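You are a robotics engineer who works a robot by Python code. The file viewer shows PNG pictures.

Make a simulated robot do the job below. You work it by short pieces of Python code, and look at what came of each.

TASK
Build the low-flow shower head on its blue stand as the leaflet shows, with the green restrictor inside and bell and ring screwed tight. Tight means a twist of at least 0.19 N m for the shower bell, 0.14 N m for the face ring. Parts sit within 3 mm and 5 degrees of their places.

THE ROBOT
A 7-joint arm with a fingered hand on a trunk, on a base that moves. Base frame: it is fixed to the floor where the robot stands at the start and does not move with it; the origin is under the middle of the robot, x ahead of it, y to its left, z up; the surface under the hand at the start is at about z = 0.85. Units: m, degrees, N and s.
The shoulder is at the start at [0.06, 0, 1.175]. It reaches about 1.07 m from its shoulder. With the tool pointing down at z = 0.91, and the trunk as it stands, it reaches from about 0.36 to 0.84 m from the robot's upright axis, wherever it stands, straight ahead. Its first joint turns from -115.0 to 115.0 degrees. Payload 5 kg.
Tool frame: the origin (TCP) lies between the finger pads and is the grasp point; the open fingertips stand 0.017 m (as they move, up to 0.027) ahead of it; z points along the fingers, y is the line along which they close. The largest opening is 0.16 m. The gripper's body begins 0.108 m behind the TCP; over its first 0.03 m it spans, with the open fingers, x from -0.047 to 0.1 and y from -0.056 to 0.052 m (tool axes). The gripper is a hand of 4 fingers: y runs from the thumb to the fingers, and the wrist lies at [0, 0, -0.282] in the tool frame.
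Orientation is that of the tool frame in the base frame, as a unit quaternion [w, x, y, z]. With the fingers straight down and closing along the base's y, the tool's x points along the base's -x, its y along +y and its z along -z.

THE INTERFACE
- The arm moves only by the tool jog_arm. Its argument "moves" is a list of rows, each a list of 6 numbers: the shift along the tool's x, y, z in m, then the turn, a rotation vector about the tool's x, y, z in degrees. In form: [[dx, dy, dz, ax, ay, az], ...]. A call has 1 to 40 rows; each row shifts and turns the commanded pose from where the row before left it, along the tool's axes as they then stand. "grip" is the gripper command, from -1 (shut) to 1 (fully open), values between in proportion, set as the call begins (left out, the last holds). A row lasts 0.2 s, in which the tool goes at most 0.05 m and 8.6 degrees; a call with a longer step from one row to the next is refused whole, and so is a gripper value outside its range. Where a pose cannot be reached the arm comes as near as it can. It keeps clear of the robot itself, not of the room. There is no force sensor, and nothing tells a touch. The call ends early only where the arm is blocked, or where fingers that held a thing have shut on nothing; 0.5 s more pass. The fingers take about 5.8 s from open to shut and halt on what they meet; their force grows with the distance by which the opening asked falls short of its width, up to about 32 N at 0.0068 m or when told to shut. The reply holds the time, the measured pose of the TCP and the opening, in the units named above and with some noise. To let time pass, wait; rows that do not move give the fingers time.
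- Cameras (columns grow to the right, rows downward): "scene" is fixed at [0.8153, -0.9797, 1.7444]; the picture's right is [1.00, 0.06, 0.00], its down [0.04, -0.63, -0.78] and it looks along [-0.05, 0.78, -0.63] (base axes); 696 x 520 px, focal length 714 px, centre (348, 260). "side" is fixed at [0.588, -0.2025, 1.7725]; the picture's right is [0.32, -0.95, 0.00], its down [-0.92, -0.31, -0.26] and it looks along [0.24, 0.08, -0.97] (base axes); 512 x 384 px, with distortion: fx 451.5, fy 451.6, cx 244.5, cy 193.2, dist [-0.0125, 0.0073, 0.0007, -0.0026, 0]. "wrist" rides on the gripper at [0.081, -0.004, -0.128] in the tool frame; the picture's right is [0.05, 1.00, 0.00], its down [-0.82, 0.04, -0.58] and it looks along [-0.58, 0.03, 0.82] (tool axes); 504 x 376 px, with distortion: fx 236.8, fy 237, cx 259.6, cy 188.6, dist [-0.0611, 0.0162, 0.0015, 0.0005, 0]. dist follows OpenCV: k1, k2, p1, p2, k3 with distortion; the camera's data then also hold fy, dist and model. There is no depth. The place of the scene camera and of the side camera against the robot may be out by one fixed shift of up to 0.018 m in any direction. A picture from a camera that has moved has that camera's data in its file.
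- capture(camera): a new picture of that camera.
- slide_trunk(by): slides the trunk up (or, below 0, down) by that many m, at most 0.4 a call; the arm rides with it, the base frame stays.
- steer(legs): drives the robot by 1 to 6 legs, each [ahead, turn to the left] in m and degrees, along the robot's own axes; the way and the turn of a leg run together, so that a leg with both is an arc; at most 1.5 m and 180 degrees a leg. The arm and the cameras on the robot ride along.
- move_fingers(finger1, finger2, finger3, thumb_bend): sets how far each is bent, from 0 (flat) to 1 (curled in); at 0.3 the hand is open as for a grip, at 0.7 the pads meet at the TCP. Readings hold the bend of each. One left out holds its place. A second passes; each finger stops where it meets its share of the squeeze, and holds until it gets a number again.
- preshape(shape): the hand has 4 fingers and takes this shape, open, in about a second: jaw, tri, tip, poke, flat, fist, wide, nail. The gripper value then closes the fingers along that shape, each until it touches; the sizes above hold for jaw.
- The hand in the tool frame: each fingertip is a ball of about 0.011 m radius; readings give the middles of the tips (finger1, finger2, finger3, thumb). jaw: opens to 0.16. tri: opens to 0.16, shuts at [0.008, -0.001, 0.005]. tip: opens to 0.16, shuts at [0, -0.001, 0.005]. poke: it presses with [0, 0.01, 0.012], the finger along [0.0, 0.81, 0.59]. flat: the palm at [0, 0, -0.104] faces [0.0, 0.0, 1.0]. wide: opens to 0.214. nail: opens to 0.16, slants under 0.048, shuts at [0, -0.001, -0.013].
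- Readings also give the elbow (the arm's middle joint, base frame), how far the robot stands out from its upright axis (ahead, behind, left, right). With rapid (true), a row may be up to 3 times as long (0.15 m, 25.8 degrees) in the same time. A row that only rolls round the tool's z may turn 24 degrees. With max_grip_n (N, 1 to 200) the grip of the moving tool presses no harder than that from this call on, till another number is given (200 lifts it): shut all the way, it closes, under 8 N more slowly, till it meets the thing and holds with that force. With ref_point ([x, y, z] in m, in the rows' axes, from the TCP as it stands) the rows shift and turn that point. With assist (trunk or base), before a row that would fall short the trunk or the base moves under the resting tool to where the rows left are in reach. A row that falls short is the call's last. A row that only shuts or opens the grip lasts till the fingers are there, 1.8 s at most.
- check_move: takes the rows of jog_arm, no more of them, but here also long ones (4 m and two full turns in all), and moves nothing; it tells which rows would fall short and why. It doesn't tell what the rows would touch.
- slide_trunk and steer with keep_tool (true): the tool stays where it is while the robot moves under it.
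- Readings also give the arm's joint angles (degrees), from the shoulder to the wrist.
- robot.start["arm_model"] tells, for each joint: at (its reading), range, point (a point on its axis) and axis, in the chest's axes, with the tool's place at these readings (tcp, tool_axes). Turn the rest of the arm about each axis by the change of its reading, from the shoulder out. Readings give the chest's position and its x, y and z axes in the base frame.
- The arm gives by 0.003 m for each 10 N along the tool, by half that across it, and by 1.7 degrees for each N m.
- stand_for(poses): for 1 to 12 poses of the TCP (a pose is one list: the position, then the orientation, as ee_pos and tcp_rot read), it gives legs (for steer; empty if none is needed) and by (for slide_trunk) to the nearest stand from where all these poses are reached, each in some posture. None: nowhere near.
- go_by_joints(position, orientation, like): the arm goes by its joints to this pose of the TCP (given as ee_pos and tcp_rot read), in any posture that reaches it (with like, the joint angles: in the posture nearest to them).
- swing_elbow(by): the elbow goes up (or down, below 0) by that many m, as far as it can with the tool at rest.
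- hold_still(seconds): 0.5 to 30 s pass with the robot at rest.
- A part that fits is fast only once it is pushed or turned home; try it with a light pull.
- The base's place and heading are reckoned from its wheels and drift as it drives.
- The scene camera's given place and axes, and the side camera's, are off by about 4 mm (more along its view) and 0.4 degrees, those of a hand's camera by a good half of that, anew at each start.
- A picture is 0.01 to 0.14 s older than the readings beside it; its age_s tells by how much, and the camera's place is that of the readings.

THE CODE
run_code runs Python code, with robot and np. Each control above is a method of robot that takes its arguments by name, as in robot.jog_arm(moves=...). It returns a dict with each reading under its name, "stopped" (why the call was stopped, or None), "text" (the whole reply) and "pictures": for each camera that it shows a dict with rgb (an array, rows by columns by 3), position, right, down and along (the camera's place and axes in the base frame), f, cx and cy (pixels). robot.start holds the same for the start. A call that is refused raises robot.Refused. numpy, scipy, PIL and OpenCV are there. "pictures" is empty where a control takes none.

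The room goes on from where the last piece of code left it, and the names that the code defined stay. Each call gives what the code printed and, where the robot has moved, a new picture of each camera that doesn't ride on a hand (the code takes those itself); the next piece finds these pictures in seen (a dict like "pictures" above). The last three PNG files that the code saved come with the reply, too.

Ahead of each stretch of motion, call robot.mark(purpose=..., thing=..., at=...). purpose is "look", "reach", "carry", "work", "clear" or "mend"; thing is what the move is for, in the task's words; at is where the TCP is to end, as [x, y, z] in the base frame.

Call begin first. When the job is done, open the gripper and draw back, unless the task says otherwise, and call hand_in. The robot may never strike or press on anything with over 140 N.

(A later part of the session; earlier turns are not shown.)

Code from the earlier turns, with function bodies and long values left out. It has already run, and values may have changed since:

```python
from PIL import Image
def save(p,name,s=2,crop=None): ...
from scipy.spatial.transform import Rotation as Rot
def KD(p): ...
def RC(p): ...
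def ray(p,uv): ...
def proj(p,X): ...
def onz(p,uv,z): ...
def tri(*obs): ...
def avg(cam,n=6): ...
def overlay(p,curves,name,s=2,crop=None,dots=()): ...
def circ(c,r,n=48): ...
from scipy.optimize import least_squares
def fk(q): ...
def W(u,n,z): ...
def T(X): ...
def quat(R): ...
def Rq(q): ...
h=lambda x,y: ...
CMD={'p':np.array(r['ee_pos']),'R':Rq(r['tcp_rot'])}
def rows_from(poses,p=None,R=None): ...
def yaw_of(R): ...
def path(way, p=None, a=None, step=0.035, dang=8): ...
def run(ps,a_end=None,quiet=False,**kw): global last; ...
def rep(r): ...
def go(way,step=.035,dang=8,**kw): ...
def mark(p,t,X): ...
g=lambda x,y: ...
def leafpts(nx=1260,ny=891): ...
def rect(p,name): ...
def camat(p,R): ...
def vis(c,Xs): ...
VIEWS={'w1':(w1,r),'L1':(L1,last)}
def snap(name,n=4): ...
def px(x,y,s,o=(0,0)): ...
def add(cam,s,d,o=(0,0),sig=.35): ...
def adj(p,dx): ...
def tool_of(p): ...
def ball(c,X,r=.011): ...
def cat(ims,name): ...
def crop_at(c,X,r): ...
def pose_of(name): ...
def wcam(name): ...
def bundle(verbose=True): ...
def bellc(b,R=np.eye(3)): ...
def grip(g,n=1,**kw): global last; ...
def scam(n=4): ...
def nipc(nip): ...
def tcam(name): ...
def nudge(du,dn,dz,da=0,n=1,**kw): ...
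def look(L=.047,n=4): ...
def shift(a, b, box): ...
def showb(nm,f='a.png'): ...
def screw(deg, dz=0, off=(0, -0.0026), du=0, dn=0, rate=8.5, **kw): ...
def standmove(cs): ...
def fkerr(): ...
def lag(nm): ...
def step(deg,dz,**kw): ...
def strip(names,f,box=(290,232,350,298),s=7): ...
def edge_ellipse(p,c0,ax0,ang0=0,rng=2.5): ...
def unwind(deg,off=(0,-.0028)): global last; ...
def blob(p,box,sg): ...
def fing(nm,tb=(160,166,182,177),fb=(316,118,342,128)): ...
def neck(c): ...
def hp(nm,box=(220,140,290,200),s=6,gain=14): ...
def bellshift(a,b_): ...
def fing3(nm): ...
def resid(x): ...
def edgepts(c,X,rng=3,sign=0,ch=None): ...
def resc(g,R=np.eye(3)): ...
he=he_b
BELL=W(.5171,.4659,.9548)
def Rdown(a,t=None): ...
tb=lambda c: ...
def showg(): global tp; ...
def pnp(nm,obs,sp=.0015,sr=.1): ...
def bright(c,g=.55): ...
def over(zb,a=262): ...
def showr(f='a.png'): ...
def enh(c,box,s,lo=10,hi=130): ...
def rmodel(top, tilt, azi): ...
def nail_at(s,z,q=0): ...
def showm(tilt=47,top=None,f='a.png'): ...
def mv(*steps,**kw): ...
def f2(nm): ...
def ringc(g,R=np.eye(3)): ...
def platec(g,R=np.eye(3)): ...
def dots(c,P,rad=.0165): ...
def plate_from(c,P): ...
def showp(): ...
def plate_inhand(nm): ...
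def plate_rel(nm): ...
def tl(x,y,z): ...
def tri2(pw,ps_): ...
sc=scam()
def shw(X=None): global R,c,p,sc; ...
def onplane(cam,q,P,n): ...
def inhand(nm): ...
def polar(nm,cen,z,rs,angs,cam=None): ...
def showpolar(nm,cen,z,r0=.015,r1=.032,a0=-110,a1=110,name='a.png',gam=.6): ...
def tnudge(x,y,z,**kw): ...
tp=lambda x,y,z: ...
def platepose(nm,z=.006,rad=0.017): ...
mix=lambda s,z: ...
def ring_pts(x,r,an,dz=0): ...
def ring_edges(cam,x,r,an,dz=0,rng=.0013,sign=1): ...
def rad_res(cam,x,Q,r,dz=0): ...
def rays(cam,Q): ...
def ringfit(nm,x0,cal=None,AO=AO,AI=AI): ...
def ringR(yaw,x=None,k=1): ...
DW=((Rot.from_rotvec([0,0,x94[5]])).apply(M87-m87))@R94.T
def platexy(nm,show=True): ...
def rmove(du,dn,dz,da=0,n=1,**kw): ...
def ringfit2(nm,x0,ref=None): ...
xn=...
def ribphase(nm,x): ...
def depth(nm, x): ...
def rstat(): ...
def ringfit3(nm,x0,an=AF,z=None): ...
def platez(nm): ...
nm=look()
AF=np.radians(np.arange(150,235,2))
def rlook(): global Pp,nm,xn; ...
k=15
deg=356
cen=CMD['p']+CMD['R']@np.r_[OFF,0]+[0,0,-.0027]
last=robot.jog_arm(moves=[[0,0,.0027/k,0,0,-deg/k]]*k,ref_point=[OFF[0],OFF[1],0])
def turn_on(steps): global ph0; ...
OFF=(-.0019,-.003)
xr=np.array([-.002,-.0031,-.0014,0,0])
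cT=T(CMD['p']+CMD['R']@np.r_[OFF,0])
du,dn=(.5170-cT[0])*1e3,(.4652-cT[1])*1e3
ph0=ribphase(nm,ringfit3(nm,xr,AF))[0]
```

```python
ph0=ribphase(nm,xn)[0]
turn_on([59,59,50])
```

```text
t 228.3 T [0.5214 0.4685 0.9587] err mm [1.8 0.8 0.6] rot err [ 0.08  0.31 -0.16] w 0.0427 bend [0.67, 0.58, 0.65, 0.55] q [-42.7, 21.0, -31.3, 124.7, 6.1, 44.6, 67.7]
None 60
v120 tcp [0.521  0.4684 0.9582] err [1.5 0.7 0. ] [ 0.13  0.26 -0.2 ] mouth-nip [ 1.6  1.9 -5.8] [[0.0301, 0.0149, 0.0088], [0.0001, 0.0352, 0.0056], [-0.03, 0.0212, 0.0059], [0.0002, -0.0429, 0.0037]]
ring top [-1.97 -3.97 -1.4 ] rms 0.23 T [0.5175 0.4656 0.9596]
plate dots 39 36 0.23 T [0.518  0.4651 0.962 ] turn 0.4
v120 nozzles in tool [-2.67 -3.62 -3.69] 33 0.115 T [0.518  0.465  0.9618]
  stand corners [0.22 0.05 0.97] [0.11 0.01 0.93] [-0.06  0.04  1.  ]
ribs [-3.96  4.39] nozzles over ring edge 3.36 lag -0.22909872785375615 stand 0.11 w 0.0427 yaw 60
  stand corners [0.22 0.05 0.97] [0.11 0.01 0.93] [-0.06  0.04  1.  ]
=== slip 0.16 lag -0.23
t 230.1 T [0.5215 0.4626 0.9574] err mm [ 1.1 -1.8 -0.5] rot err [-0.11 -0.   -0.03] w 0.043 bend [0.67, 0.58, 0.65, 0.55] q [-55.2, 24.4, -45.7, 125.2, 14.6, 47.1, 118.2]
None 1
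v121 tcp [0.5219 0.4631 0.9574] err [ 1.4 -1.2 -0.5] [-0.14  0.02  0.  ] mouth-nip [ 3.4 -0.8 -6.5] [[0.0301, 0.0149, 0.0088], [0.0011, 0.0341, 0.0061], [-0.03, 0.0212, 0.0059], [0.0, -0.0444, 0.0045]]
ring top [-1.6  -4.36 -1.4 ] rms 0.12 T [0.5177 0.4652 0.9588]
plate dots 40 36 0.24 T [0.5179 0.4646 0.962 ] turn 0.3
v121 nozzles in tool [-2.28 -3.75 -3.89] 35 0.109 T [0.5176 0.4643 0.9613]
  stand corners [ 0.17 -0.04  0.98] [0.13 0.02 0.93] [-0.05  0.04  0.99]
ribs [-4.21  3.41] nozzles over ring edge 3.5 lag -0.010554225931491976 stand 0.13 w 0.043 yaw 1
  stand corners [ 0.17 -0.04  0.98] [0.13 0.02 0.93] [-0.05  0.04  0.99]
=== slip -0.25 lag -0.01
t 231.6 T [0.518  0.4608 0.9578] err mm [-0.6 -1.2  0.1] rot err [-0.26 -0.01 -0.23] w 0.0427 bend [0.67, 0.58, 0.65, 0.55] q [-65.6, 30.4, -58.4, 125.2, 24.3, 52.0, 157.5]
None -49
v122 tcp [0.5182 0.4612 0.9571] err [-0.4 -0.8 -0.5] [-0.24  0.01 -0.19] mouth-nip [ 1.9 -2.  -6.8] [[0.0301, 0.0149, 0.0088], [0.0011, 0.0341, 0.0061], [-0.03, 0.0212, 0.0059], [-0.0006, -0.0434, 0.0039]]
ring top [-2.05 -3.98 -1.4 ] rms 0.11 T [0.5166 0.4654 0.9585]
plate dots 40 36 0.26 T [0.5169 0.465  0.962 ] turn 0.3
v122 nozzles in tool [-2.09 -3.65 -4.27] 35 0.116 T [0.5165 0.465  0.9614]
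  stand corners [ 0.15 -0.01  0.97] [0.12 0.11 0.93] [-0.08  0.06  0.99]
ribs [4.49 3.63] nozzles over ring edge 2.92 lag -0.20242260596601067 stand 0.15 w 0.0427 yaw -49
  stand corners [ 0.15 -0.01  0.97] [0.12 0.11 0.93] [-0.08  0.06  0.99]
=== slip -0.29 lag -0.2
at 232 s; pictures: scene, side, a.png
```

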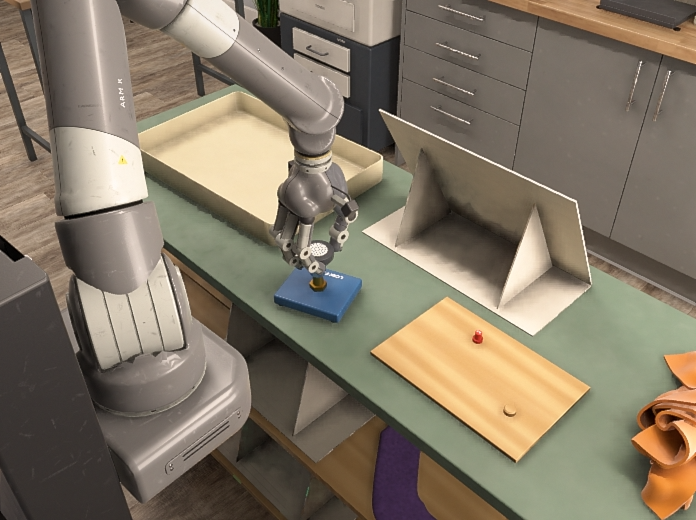

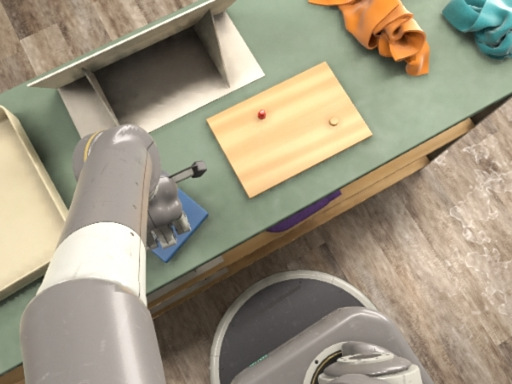

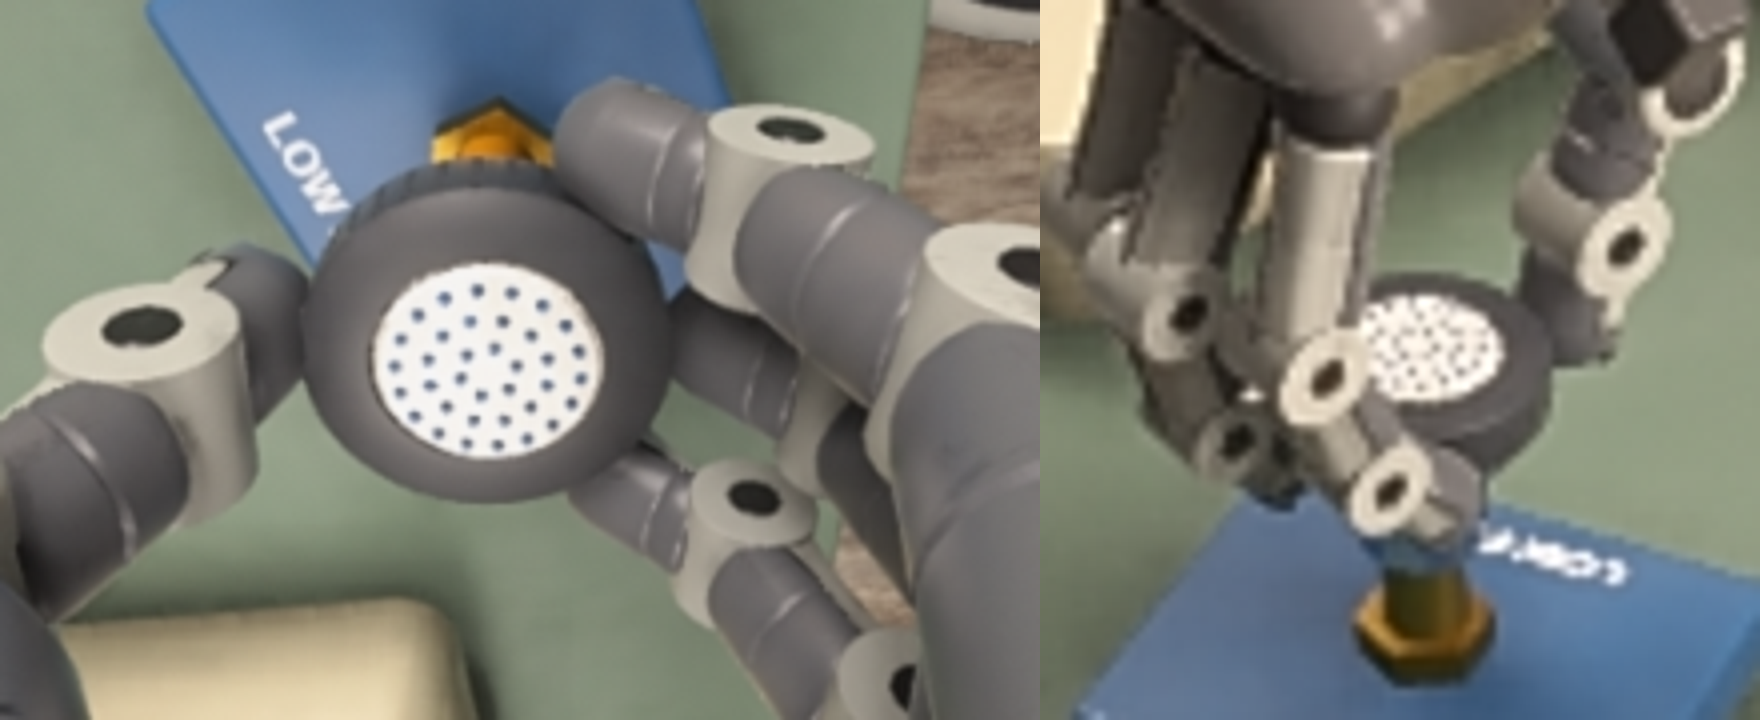

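```python
grip(-.1,1)
assert last['width']>.066
k=12; deg=288; cen=CMD['p']+CMD['R']@np.r_[OFF,0]
last=robot.jog_arm(moves=[[0,0,0,0,0,-deg/k]]*k,ref_point=[OFF[0],OFF[1],0])
print(last['stopped'],last['width'],last['joint angles'])
CMD['a']+=deg; CMD['R']=Rdown(CMD['a']); CMD['p']=cen-CMD['R']@np.r_[OFF,0]
rlook(); rstat()
```

```text
t 233.7 T [0.518  0.4625 0.9574] err mm [-0.5  0.5 -0.3] rot err [-0.15 -0.06 -0.33] w 0.0728 bend [0.52, 0.52, 0.52, 0.52] q [-65.5, 30.3, -58.4, 125.1, 24.1, 52.1, 157.4]
None [[0.0302, 0.0458, 0.0064], [-0.001, 0.0459, 0.0066], [-0.0304, 0.0472, 0.0066], [0.0003, -0.0488, 0.0035]]
None 0.0728 [-9.3, 18.1, 6.9, 125.2, -14.3, 42.7, -91.8]
v123 tcp [0.5149 0.4633 0.9568] err [ 0.4  0.5 -0.9] [-0.24 -0.1  -0.74] mouth-nip [ 1.  -1.9 -7.2] [[0.0302, 0.0458, 0.0064], [-0.001, 0.0459, 0.0066], [-0.0304, 0.0472, 0.0066], [0.0003, -0.0488, 0.0035]]
ring top [-2.03 -1.56 -1.4 ] rms 0.09 T [0.516  0.4656 0.9582]
plate dots 40 36 0.32 T [0.5164 0.4654 0.962 ] turn 0.4
v123 nozzles in tool [-2.82 -1.89 -3.59] 35 0.111 T [0.5161 0.4664 0.9604]
  stand corners [0.14 0.01 0.98] [0.16 0.1  0.93] [-0.04  0.01  1.  ]
ribs [3.18 5.99] nozzles over ring edge 3.34 lag -0.7138072470066178 stand 0.14 w 0.0728 yaw 239
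at 237 s; pictures: scene, side, a.png
```

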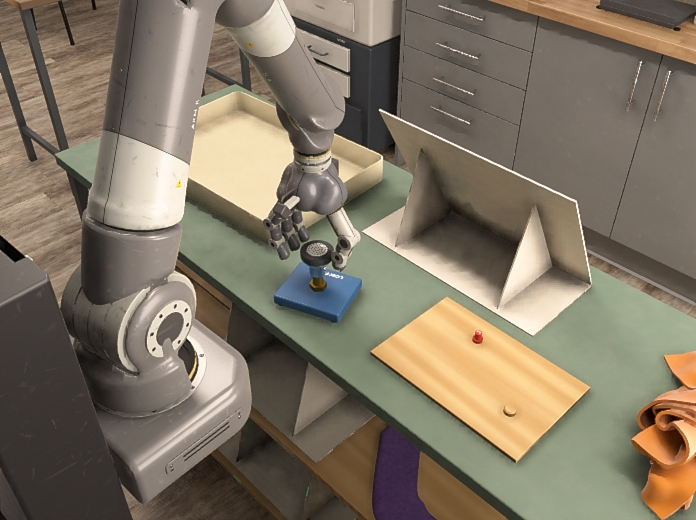

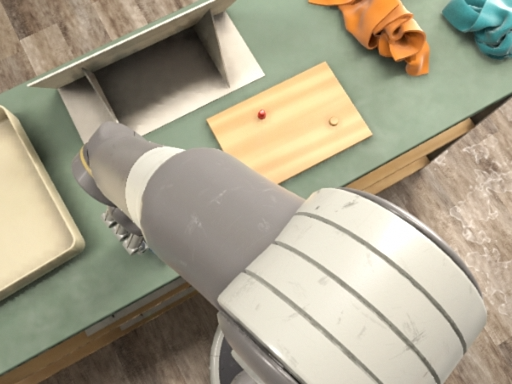

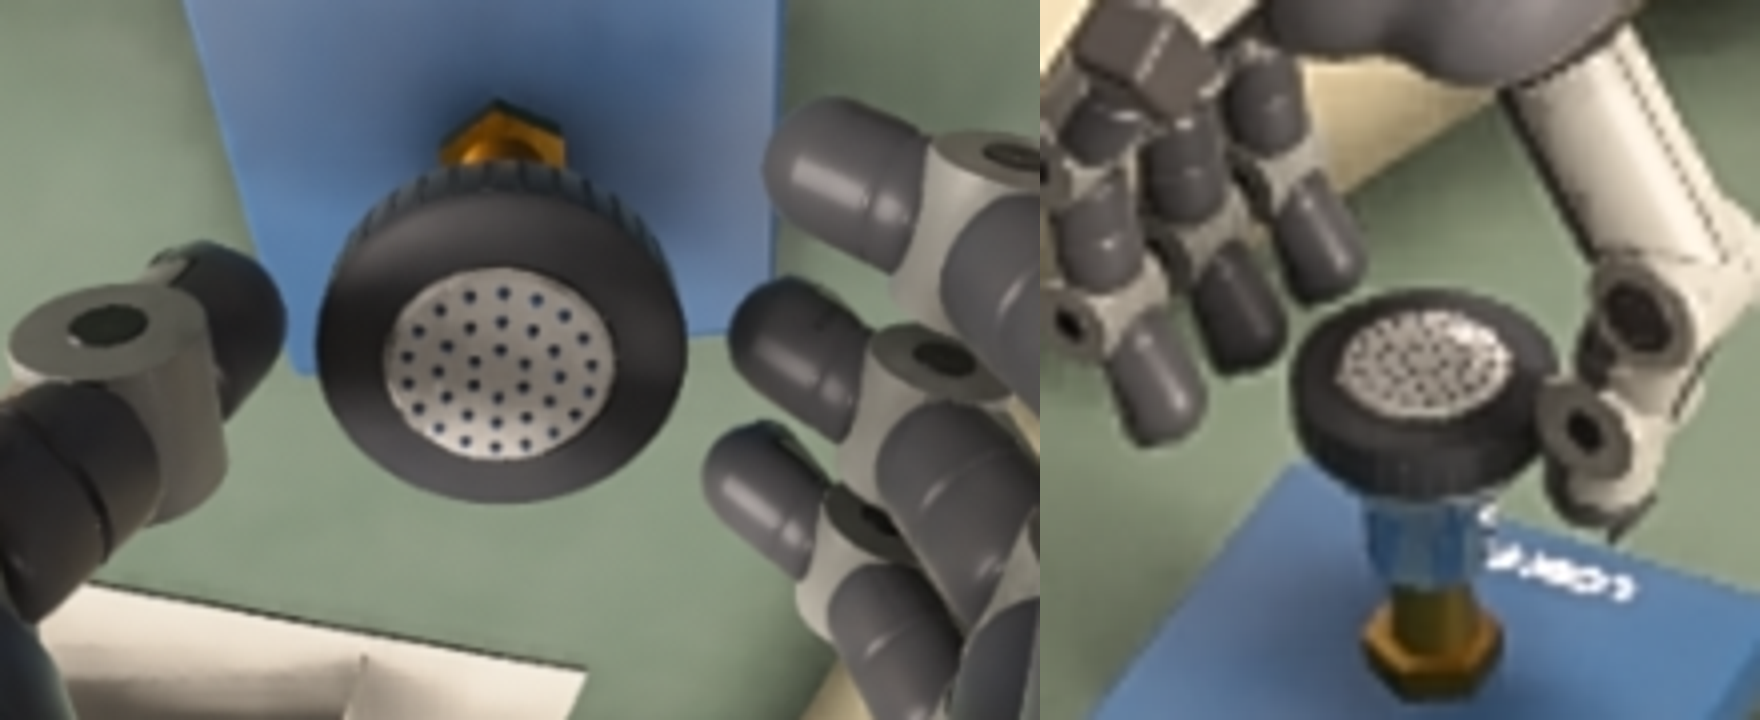

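```python
tnudge(-1.7,0.3,-.5,n=2,grip=-1,max_grip_n=9)
xr=np.array([-.0005,-.002,-.0007,0,0])
rlook(); rstat()
OFF=(float(xn[0]),float(xn[1])); print(OFF,T(CMD['p']+CMD['R']@np.r_[OFF,0]))
ph0=ribphase(nm,xn)[0]
turn_on([41,41,41,41,41,41])
```

```text
t 239.3 T [0.515  0.4634 0.9587] err mm [ 1.2 -0.9  0.5] rot err [-0.2  -0.11 -0.33] w 0.0447 bend [0.66, 0.58, 0.64, 0.55] q [-9.4, 18.1, 6.8, 125.0, -14.1, 42.8, -91.6]
v124 tcp [0.5149 0.4638 0.9581] err [ 1.1 -0.5 -0.1] [-0.23 -0.11 -0.28] mouth-nip [ 1.1 -1.4 -5.9] [[0.0299, 0.0186, 0.0062], [-0.0005, 0.035, 0.0065], [-0.0292, 0.0216, 0.0058], [0.0005, -0.0423, 0.004]]
ring top [-1.12 -2.75 -0.7 ] rms 0.1 T [0.5174 0.4655 0.9588]
plate dots 39 36 0.25 T [0.5176 0.4655 0.962 ] turn 0.4
v124 nozzles in tool [-1.77 -2.98 -2.98] 36 0.12 T [0.5175 0.4661 0.9611]
  stand corners [0.13 0.08 0.97] [0.13 0.1  0.93] [-0.04  0.02  1.  ]
ribs [3.03 5.76] nozzles over ring edge 3.26 lag -0.2710079082703674 stand 0.15 w 0.0447 yaw 239
(-0.0011153914048633307, -0.0027476187799535903) [0.5163 0.466  0.9582]
t 240.7 T [0.5142 0.464  0.9581] err mm [ 0.9 -2.4  0.1] rot err [-0.21 -0.15 -0.89] w 0.0443 bend [0.68, 0.58, 0.64, 0.55] q [-16.6, 18.3, -0.9, 124.7, -10.5, 42.9, -54.1]
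None 198
v125 tcp [0.5141 0.4646 0.9588] err [ 0.8 -1.8  0.8] [-0.22 -0.11 -0.87] mouth-nip [ 0.1 -2.5 -5.1] [[0.0303, 0.0152, 0.0049], [-0.0005, 0.035, 0.0065], [-0.0304, 0.0231, 0.0067], [0.0005, -0.0423, 0.004]]
ring top [-2.6  -2.47 -0.7 ] rms 0.12 T [0.5175 0.4657 0.9595]
plate dots 37 36 0.16 T [0.5185 0.4661 0.962 ] turn 0.2
v125 nozzles in tool [-3.38 -3.12 -3.27] 36 0.111 T [0.5185 0.4661 0.9621]
  stand corners [0.19 0.02 0.97] [0.11 0.1  0.93] [-0.06  0.06  0.99]
ribs [3.48 5.56] nozzles over ring edge 3.71 lag -0.8135375797530452 stand 0.15 w 0.0443 yaw 198
  stand corners [0.19 0.02 0.97] [0.11 0.1  0.93] [-0.06  0.06  0.99]
=== slip 0.45 lag -0.81
resistance
at 241 s; pictures: scene, side, a.png
```

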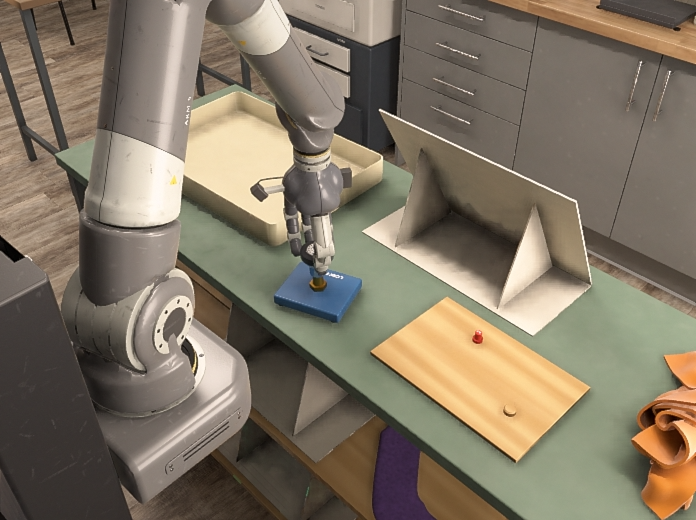

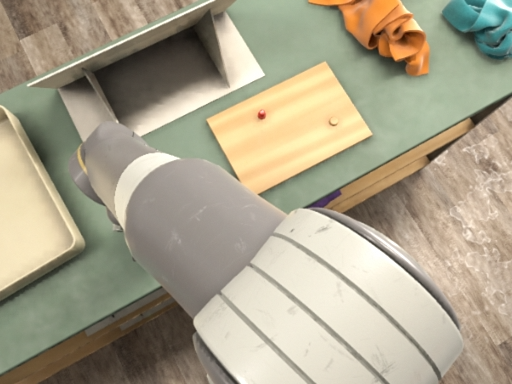

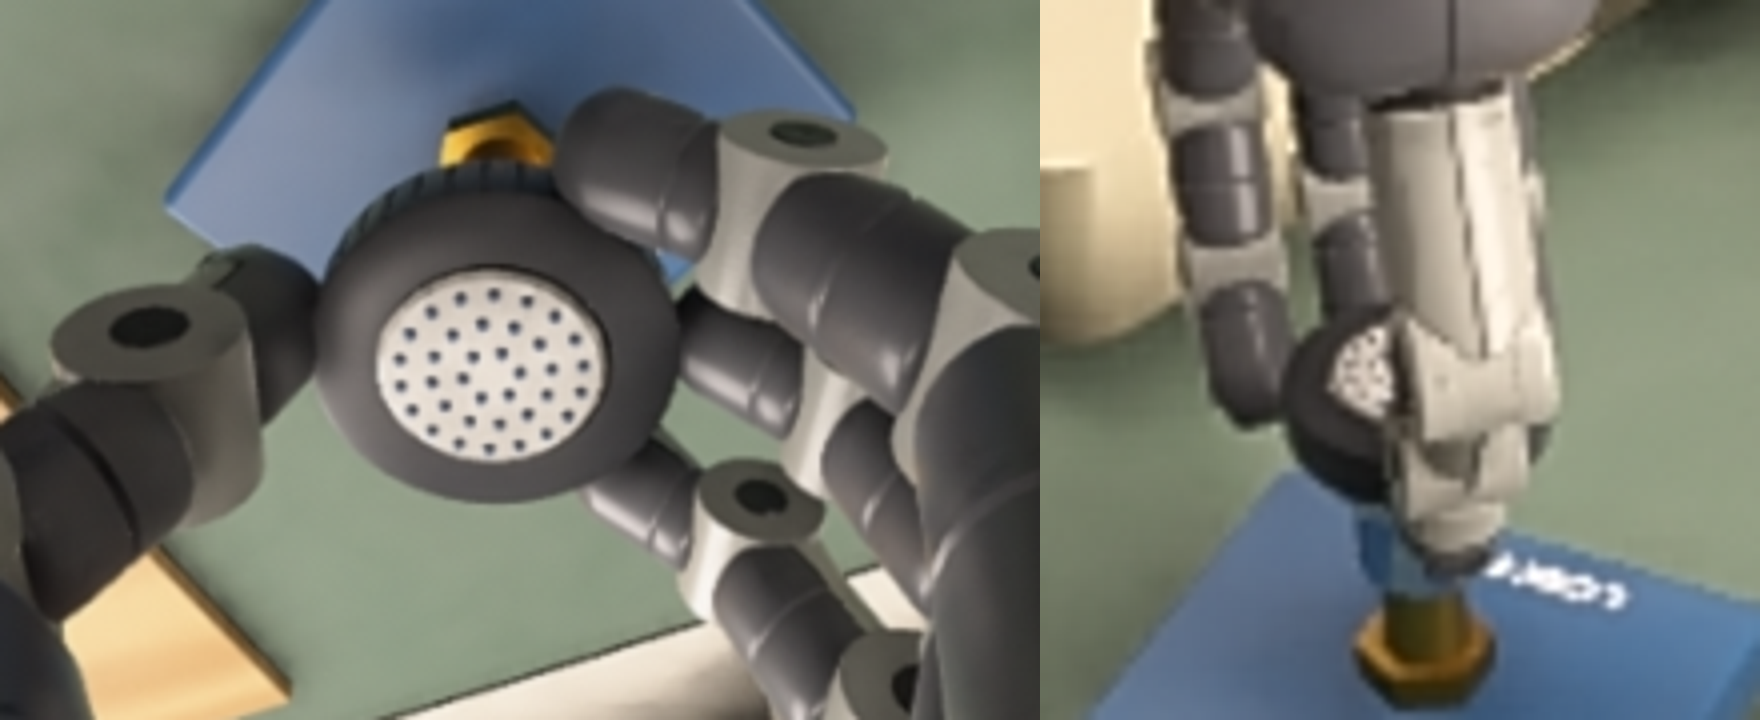

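```python
OFF=(float(xn[0]),float(xn[1])); xr[:2]=xn[:2]
cT=T(CMD['p']+CMD['R']@np.r_[OFF,0]); print(cT)
ph0=ribphase(nm,xn)[0]; nmA=nm; xA=xn.copy()
grip(-1,1,max_grip_n=13)
screw(7,0,off=OFF,du=float(np.clip((.5170-cT[0])*1e3,-1,1)),dn=float(np.clip((.4656-cT[1])*1e3,-1,1)),rate=2.4)
rlook(); rstat()
print('rib shift',(ribphase(nm,xn)[0]-ph0)%9-9)
ims=[showpolar(n_,x_,x_[2],r0=.028,r1=.036,a0=-70,a1=40,name='b.png',gam=.5) for n_,x_ in ((nmA,xA),(nm,xn))]
S=Image.new('RGB',(ims[0].width,ims[0].height*2)); S.paste(ims[0],(0,0)); S.paste(ims[1],(0,ims[0].height)); S.save('b.png')
```

```text
[0.5168 0.4674 0.958 ]
t 241.2 T [0.5144 0.464  0.9582] err mm [ 1.  -2.4  0.2] rot err [-0.11 -0.02 -0.89] w 0.0431 bend [0.68, 0.58, 0.64, 0.55] q [-16.5, 18.3, -0.8, 124.7, -10.5, 42.9, -54.3]
None [[0.0303, 0.0152, 0.0049], [-0.0005, 0.035, 0.0065], [-0.0304, 0.0231, 0.0067], [0.0005, -0.0423, 0.004]]
t 242.1 T [0.5141 0.4634 0.9582] err mm [ 0.6 -2.3  0.2] rot err [-0.32 -0.26 -1.4 ] w 0.0424 bend [0.69, 0.58, 0.63, 0.56] q [-17.8, 18.1, -2.1, 124.9, -10.0, 42.6, -48.0]
v126 tcp [0.514  0.4638 0.9581] err [ 0.5 -2.   0.1] [-0.27 -0.22 -1.4 ] mouth-nip [-0.1 -3.4 -5.8] [[0.0289, 0.013, 0.0052], [-0.0003, 0.0353, 0.0073], [-0.0298, 0.0245, 0.0069], [0.0001, -0.0414, 0.0045]]
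ring top [-3.16 -1.84 -0.7 ] rms 0.3 T [0.5173 0.4653 0.9588]
plate dots 40 36 0.25 T [0.5182 0.4653 0.962 ] turn 0.1
v126 nozzles in tool [-4.13 -2.57 -3.2 ] 34 0.095 T [0.5185 0.4657 0.9613]
  stand corners [ 0.16 -0.01  0.98] [0.15 0.1  0.94] [-0.05  0.07  0.98]
ribs [-1.94  5.81] nozzles over ring edge 3.89 lag -1.4046720942227102 stand 0.16 w 0.0424 yaw 191
rib shift -5.421179490898169
at 242 s; pictures: scene, side, a.png, b.png
```

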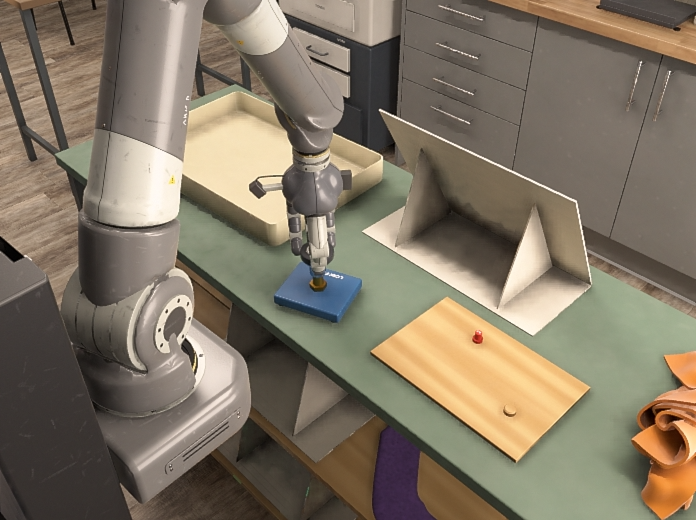

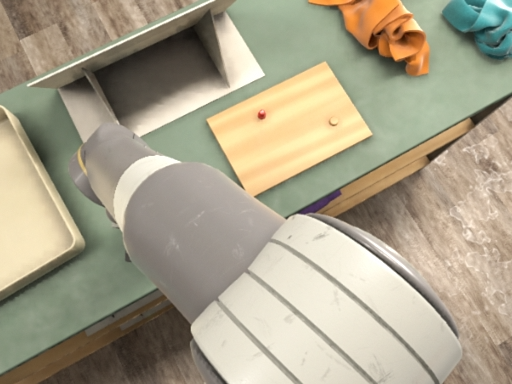

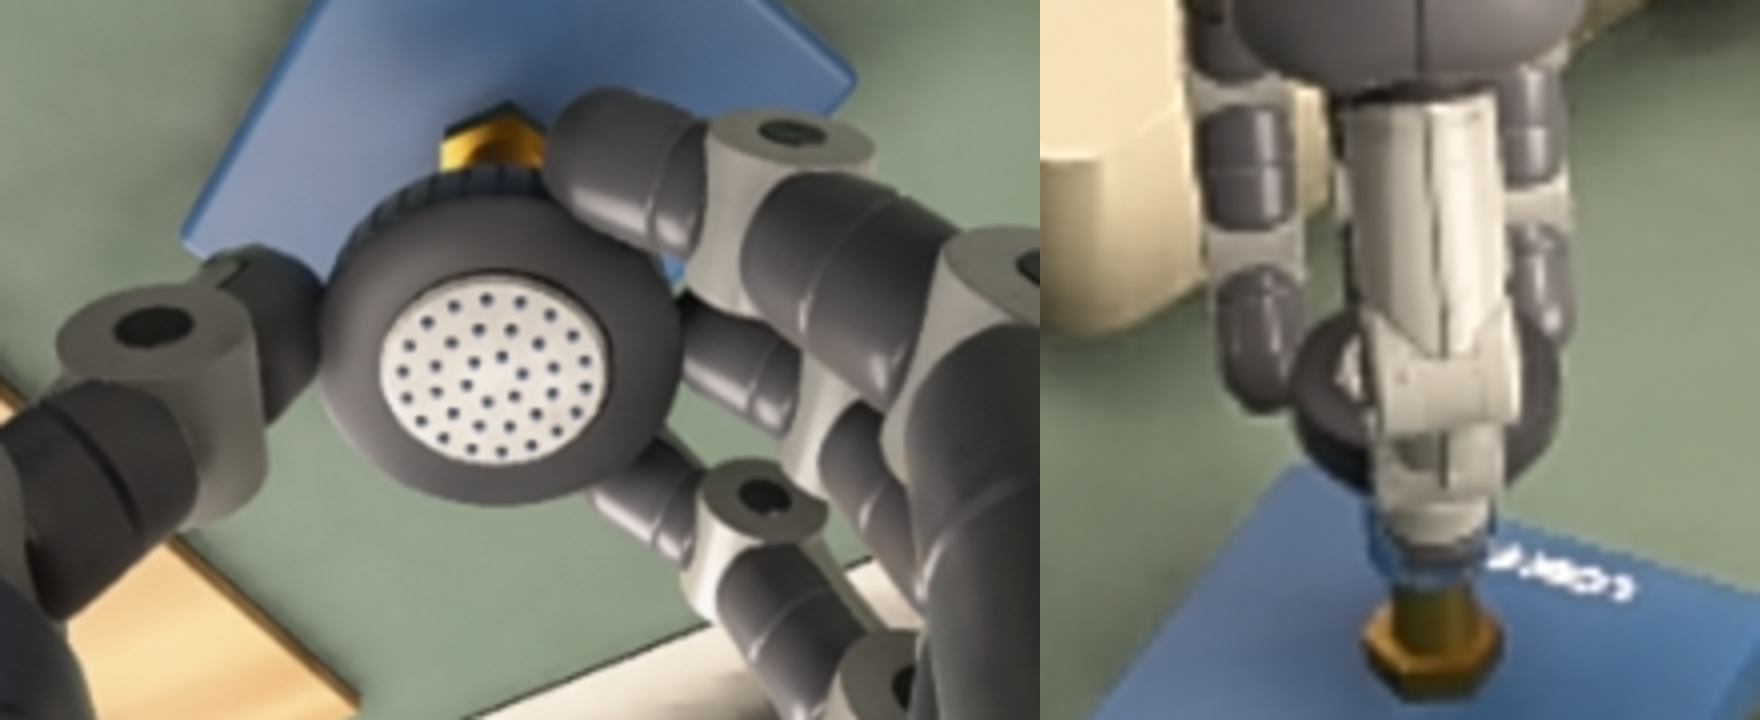

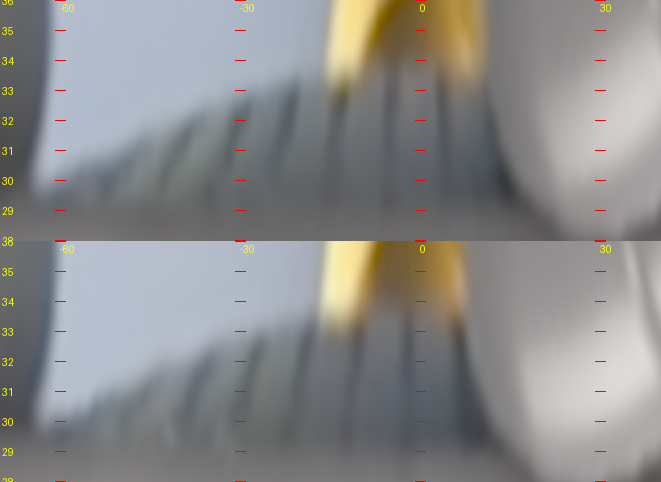

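```python
PE=CMD['p']+W(.01,.02,.10)
mark('clear','face ring',PE)
grip(0.05,1,max_grip_n=200)
rlook(); rstat()
nmO=nm
go([(CMD['p']+[0,0,.035],CMD['a'],.018),(PE,CMD['a'],.025)],grip=.5)
nm=look()
c=adj(wcam(nm),he); sc=scam(); p,R=pose_of(nm); v=platez(nm)
cat([overlay(c,[],'a.png',s=8,crop=crop_at(c,BELL-[0,0,.02],50)),overlay(sc,[],'a.png',s=8,crop=crop_at(sc,BELL-[0,0,.05],50))],'a.png')
```

```text
t 243.7 T [0.5145 0.4661 0.9586] err mm [1.  0.3 0.6] rot err [-0.2  -0.36 -0.25] w 0.0851 bend [0.49, 0.49, 0.49, 0.49] q [-18.0, 18.1, -2.5, 124.8, -10.0, 42.7, -47.0]
None [[0.03, 0.0531, 0.0062], [0.0005, 0.0532, 0.0069], [-0.0295, 0.0521, 0.006], [-0.0003, -0.0556, 0.0042]]
v127 tcp [0.5145 0.4661 0.9585] err [1.  0.3 0.5] [-0.21 -0.37 -0.26] mouth-nip [ 0.5 -1.1 -5.4] [[0.03, 0.0531, 0.0062], [0.0005, 0.0532, 0.0069], [-0.0295, 0.0521, 0.006], [-0.0003, -0.0556, 0.0042]]
ring top [-0.78 -1.43 -0.7 ] rms 0.2 T [0.5161 0.4659 0.9592]
plate dots 37 36 0.2 T [0.5173 0.4661 0.962 ] turn 0.3
v127 nozzles in tool [-2.25 -2.29 -2.56] 35 0.112 T [0.5177 0.4666 0.9611]
  stand corners [ 0.18 -0.07  0.98] [0.14 0.03 0.93] [-0.08  0.14  0.94]
ribs [-3.41  4.6 ] nozzles over ring edge 4.02 lag -0.23971555757910265 stand 0.16 w 0.0851 yaw 191
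t 245.2 T [0.5259 0.4842 1.0584] err mm [ 2.5 -1.6  0.4] rot err [-0.31 -0.38 -0.25] w 0.1163 bend [0.4, 0.4, 0.4, 0.41] q [-16.3, 9.9, -3.0, 117.6, -15.8, 60.9, -54.1]
v128 tcp [0.5261 0.4846 1.0585] err [ 2.6 -1.2  0.5] [-0.26 -0.38 -0.27] mouth-nip [12.1 17.4 94.6] [[0.0307, 0.0705, 0.0064], [0.0001, 0.07, 0.0055], [-0.0302, 0.0696, 0.0059], [0.0003, -0.0731, 0.0041]]
plate dots 42 36 0.34 T [0.5178 0.4649 0.962 ] turn 0.3
v128 nozzles in tool [ 20.53  -5.48 100.01] 36 0.12 T [0.5184 0.4656 0.9584]
at 245 s; pictures: scene, side, a.png
```

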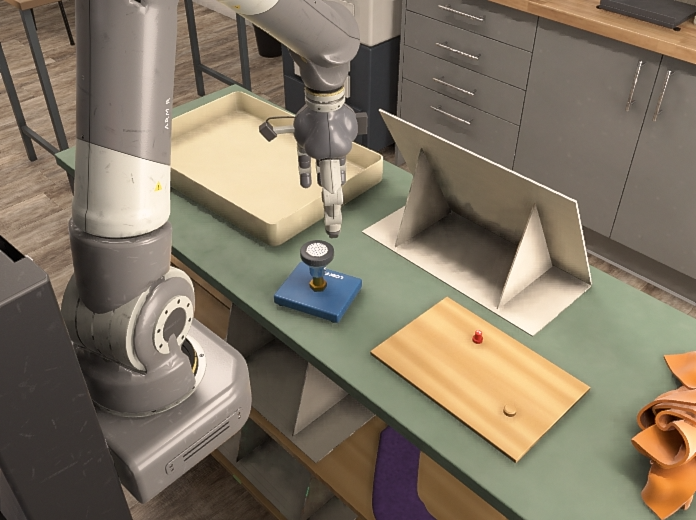

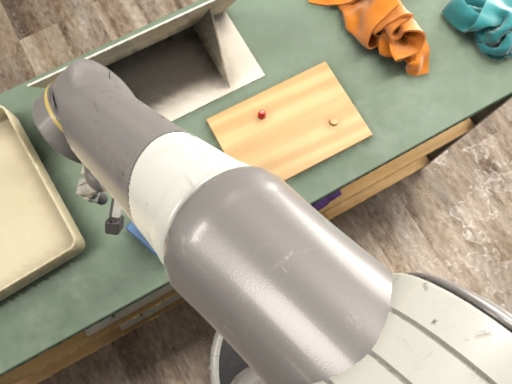

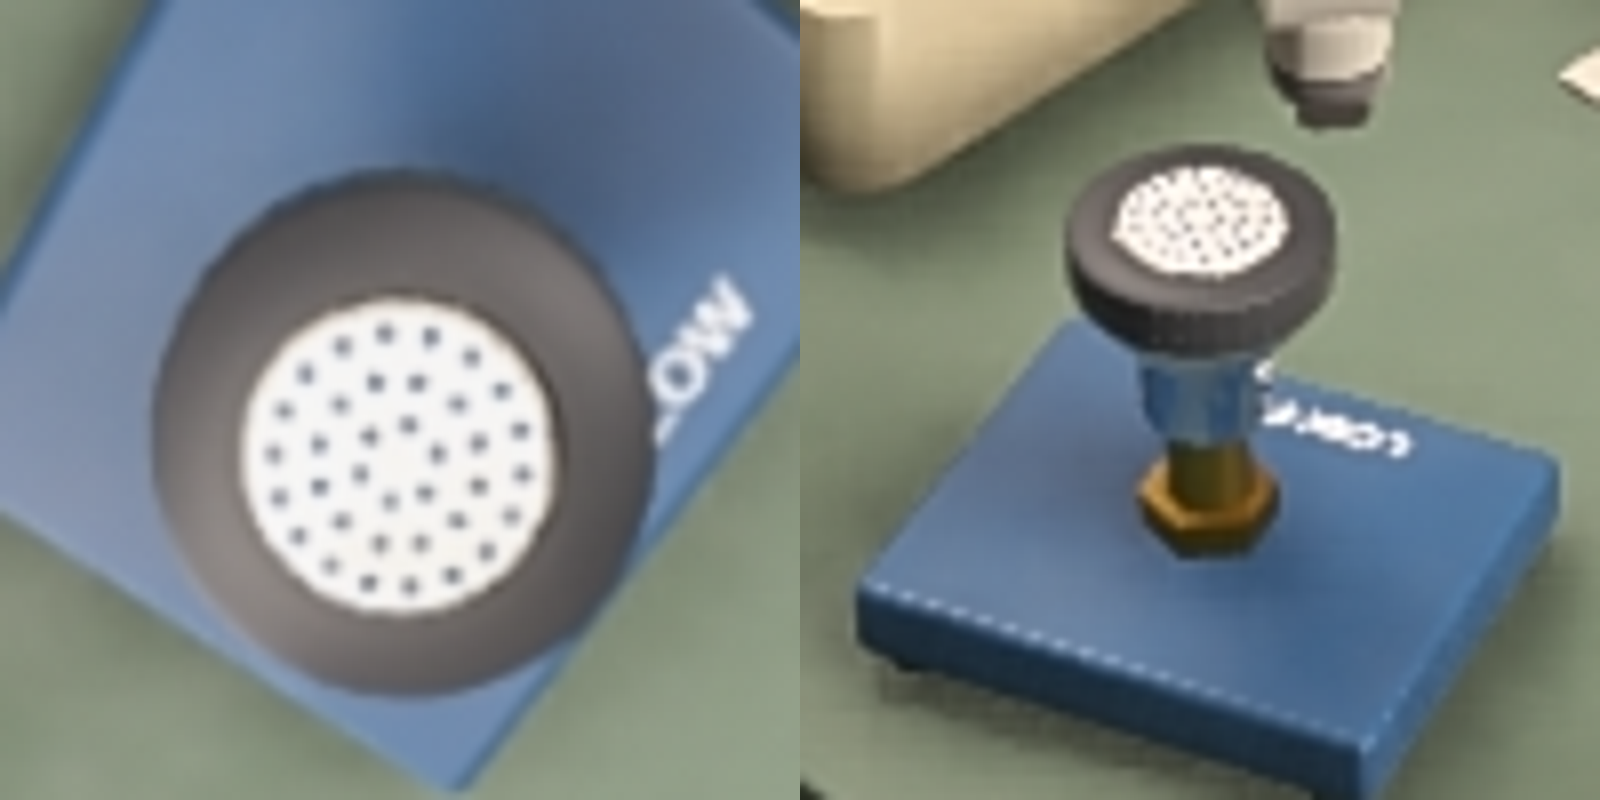

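```python
s0=robot.start['pictures']['scene']['rgb']; s1=robot.capture(camera='scene')['pictures']['scene']['rgb']
A=Image.fromarray(np.uint8(s0)).crop((110,80,696,520)).resize((879,660),Image.BICUBIC); B=Image.fromarray(np.uint8(s1)).crop((110,80,696,520)).resize((879,660),Image.BICUBIC)
cat([A,B],'a.png')
cam=tcam(nmO); p_,R_=pose_of(nmO); g=platez(nmO); D=dots(cam,g,.0172)
mod=lambda v: proj(cam,(Rot.from_rotvec(v[3:]).apply(DW))@R_+v[:3]); v=np.r_[g,0,0,0.005]
for it in range(3):
    dd=np.linalg.norm(D[:,None]-mod(v)[None],axis=2); j=dd.argmin(1); ok=dd.min(1)<[1.2,.6,.35][it]
    v=least_squares(lambda v:(mod(v)[j[ok]]-D[ok]).ravel(),v,x_scale=[1e-3]*3+[1e-2]*3).x
print('plate tilt',np.degrees(np.hypot(*v[3:5])),T(p_+R_@v[:3]))
print([k for k in VIEWS][:14])
```

```text
plate dots 37 36 0.2 T [0.5173 0.4661 0.962 ] turn 0.3
v127 nozzles in tool [-2.25 -2.29 -2.56] 35 0.112 T [0.5177 0.4666 0.9611]
plate tilt 0.11358616178828422 [0.5176 0.4665 0.9611]
['w1', 'L1', 'L2', 'v1', 'v2', 'v3', 'v4', 'v5', 'v6', 'v7', 'v8', 'v9', 'v10', 'v11']
at 245 s; pictures: a.png
```

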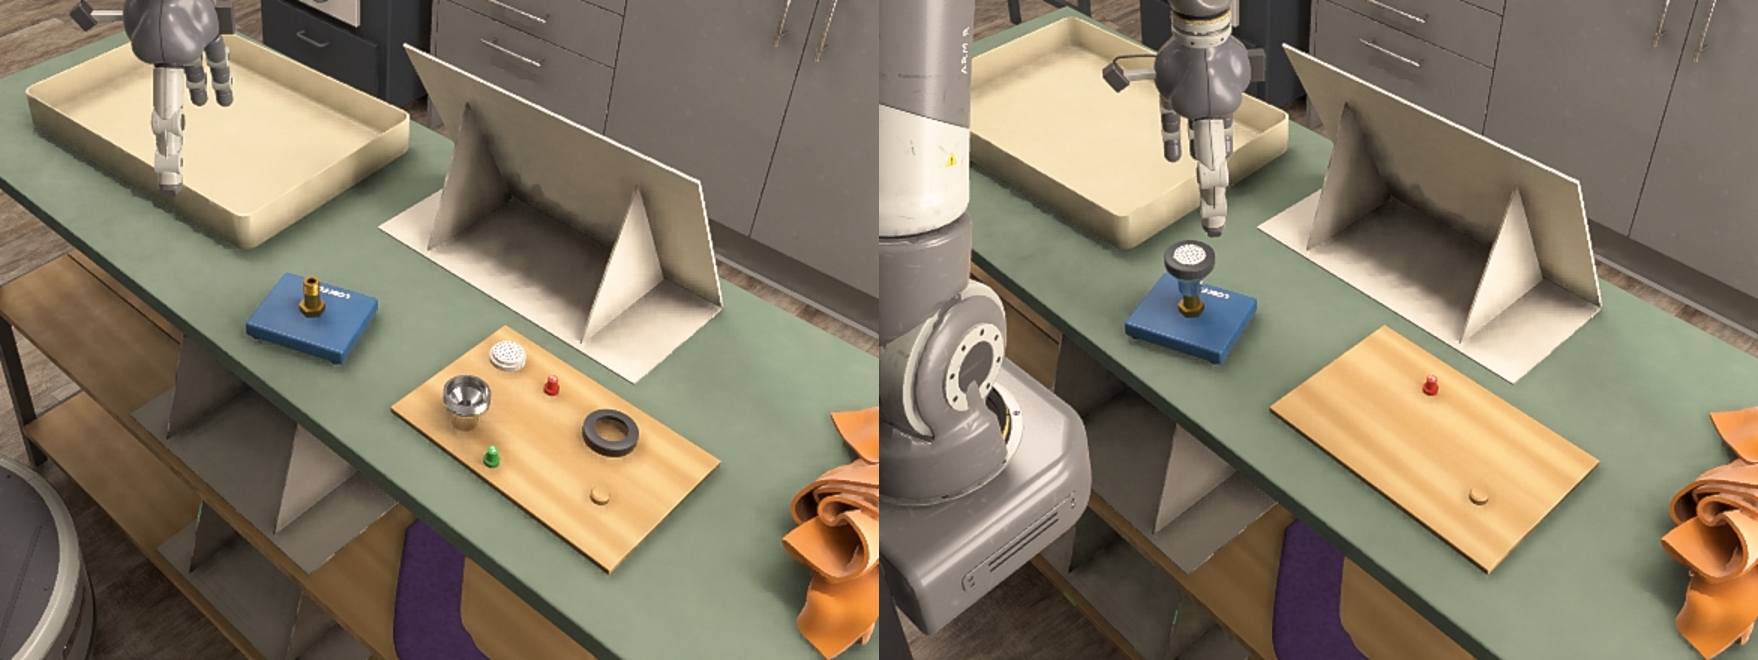

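```python
for n_ in ('L1','L2'):
    Image.fromarray(np.uint8(np.clip(VIEWS[n_][0]['rgb'],0,255))).resize((1512,1128),Image.BICUBIC).save(n_+'_again.png')
```

```text
at 245 s; pictures: L1_again.png, L2_again.png
```

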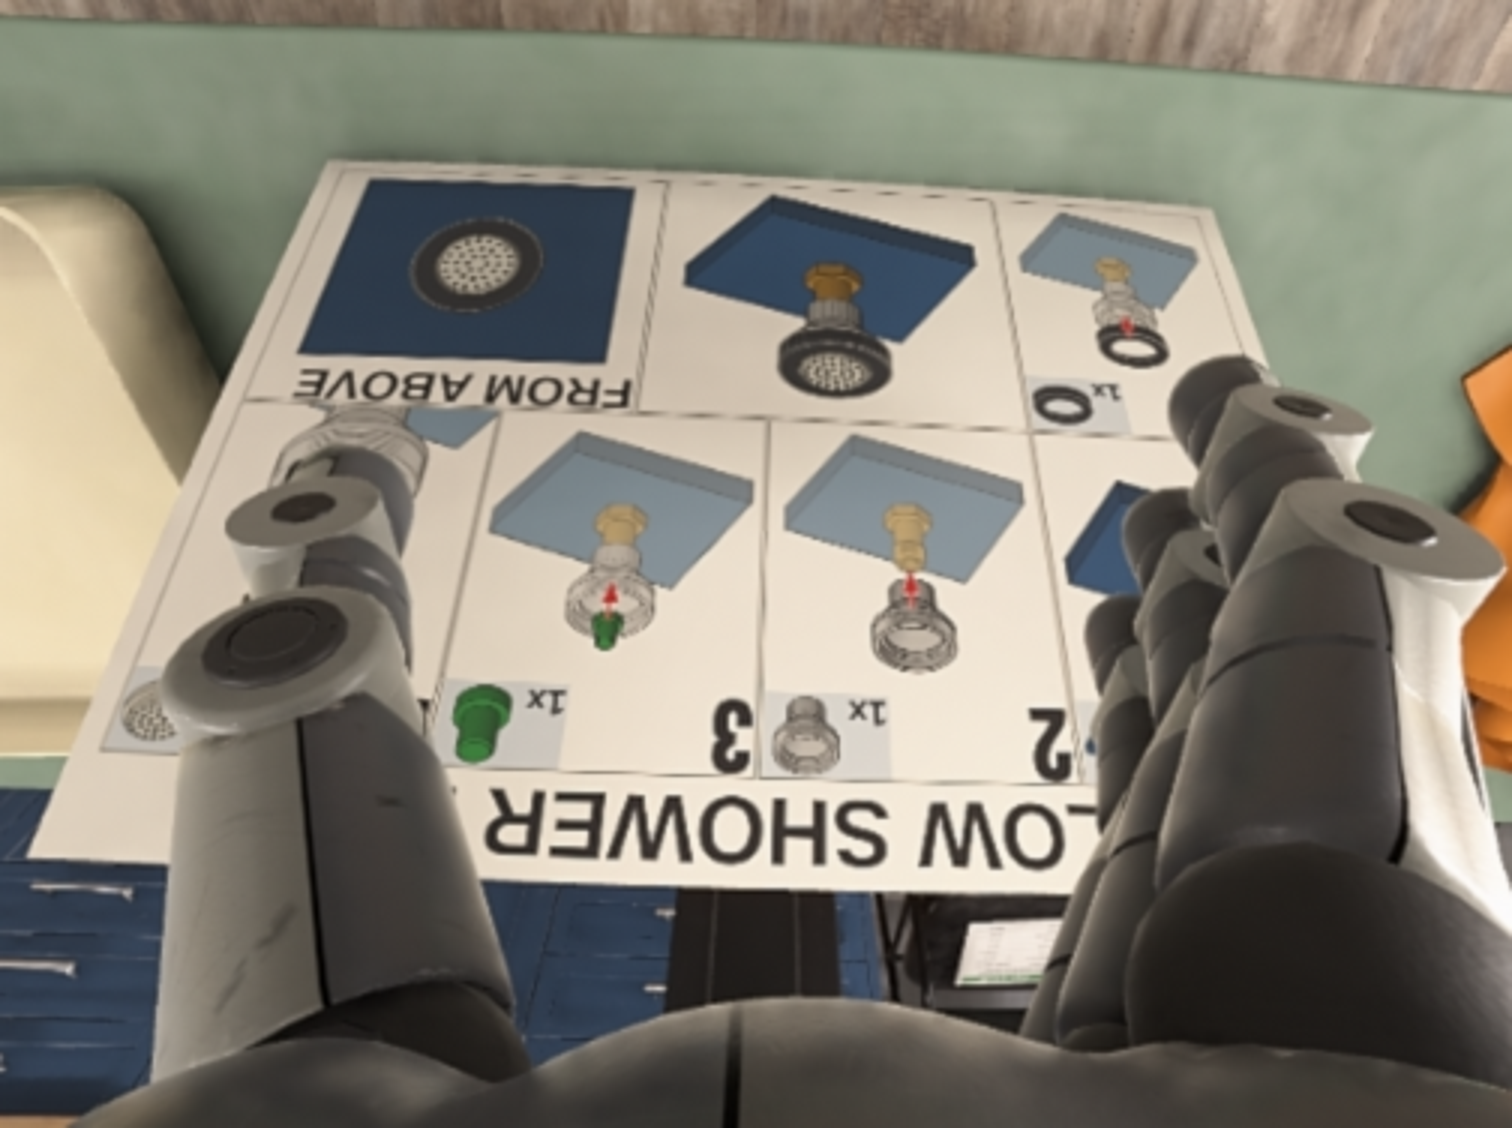

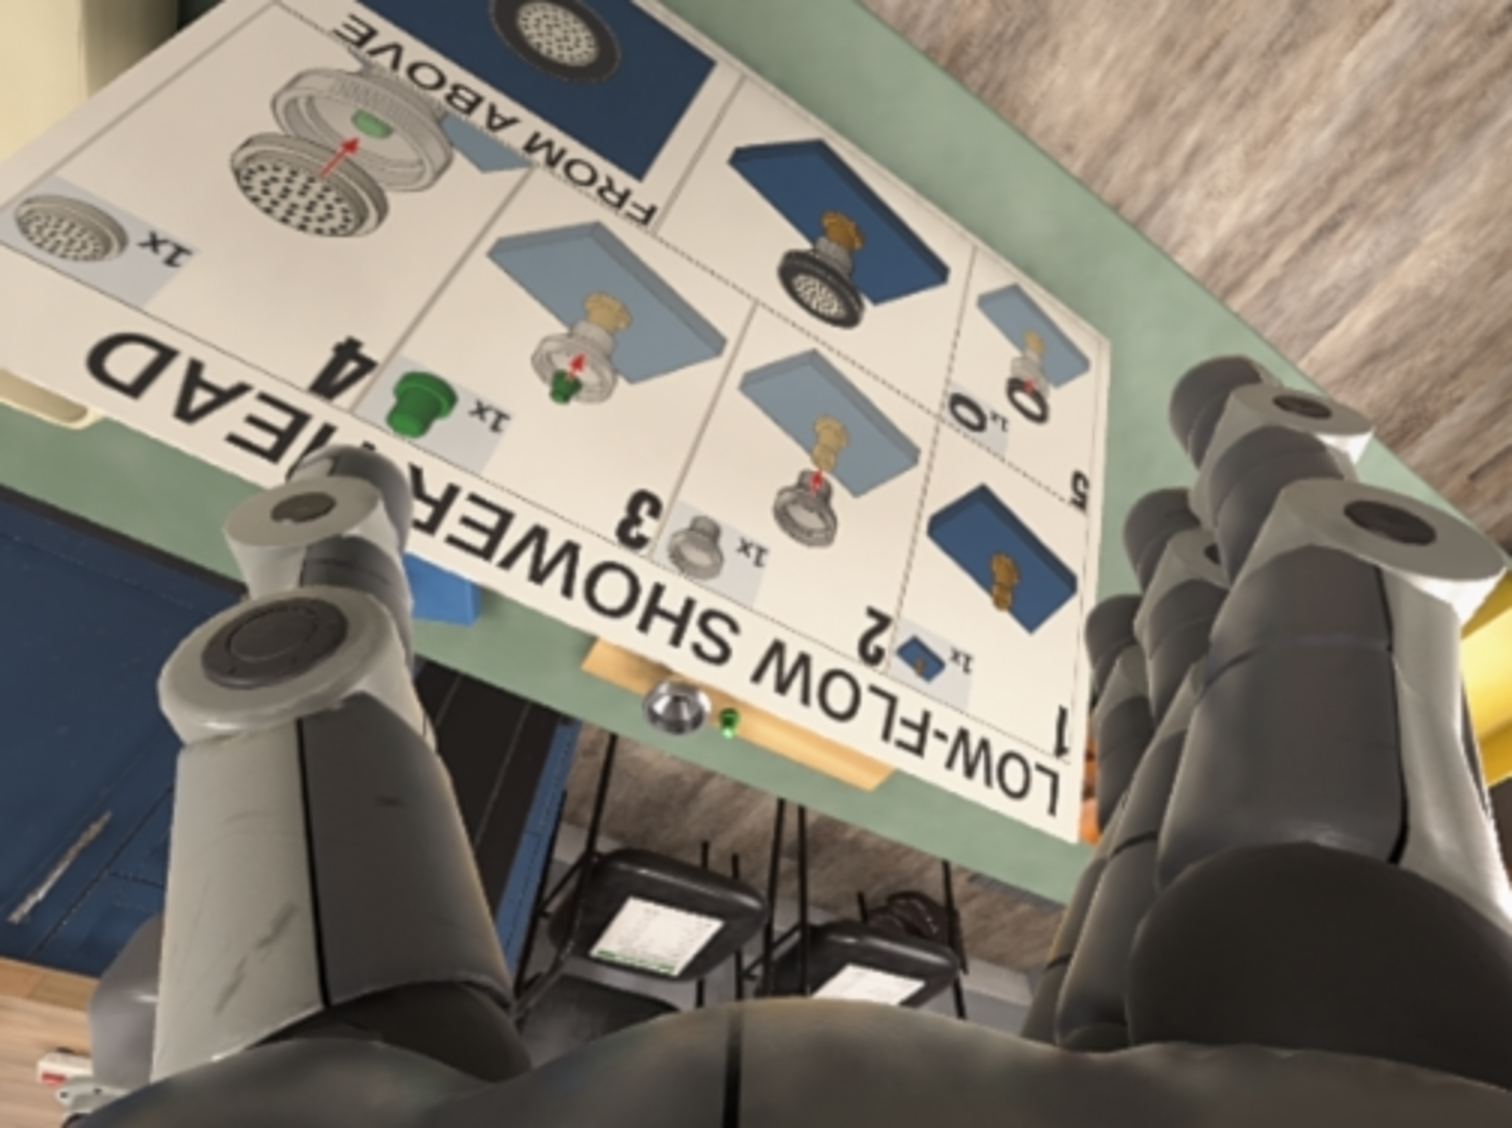

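Request:
hand_in()

```text
Handed in.
```

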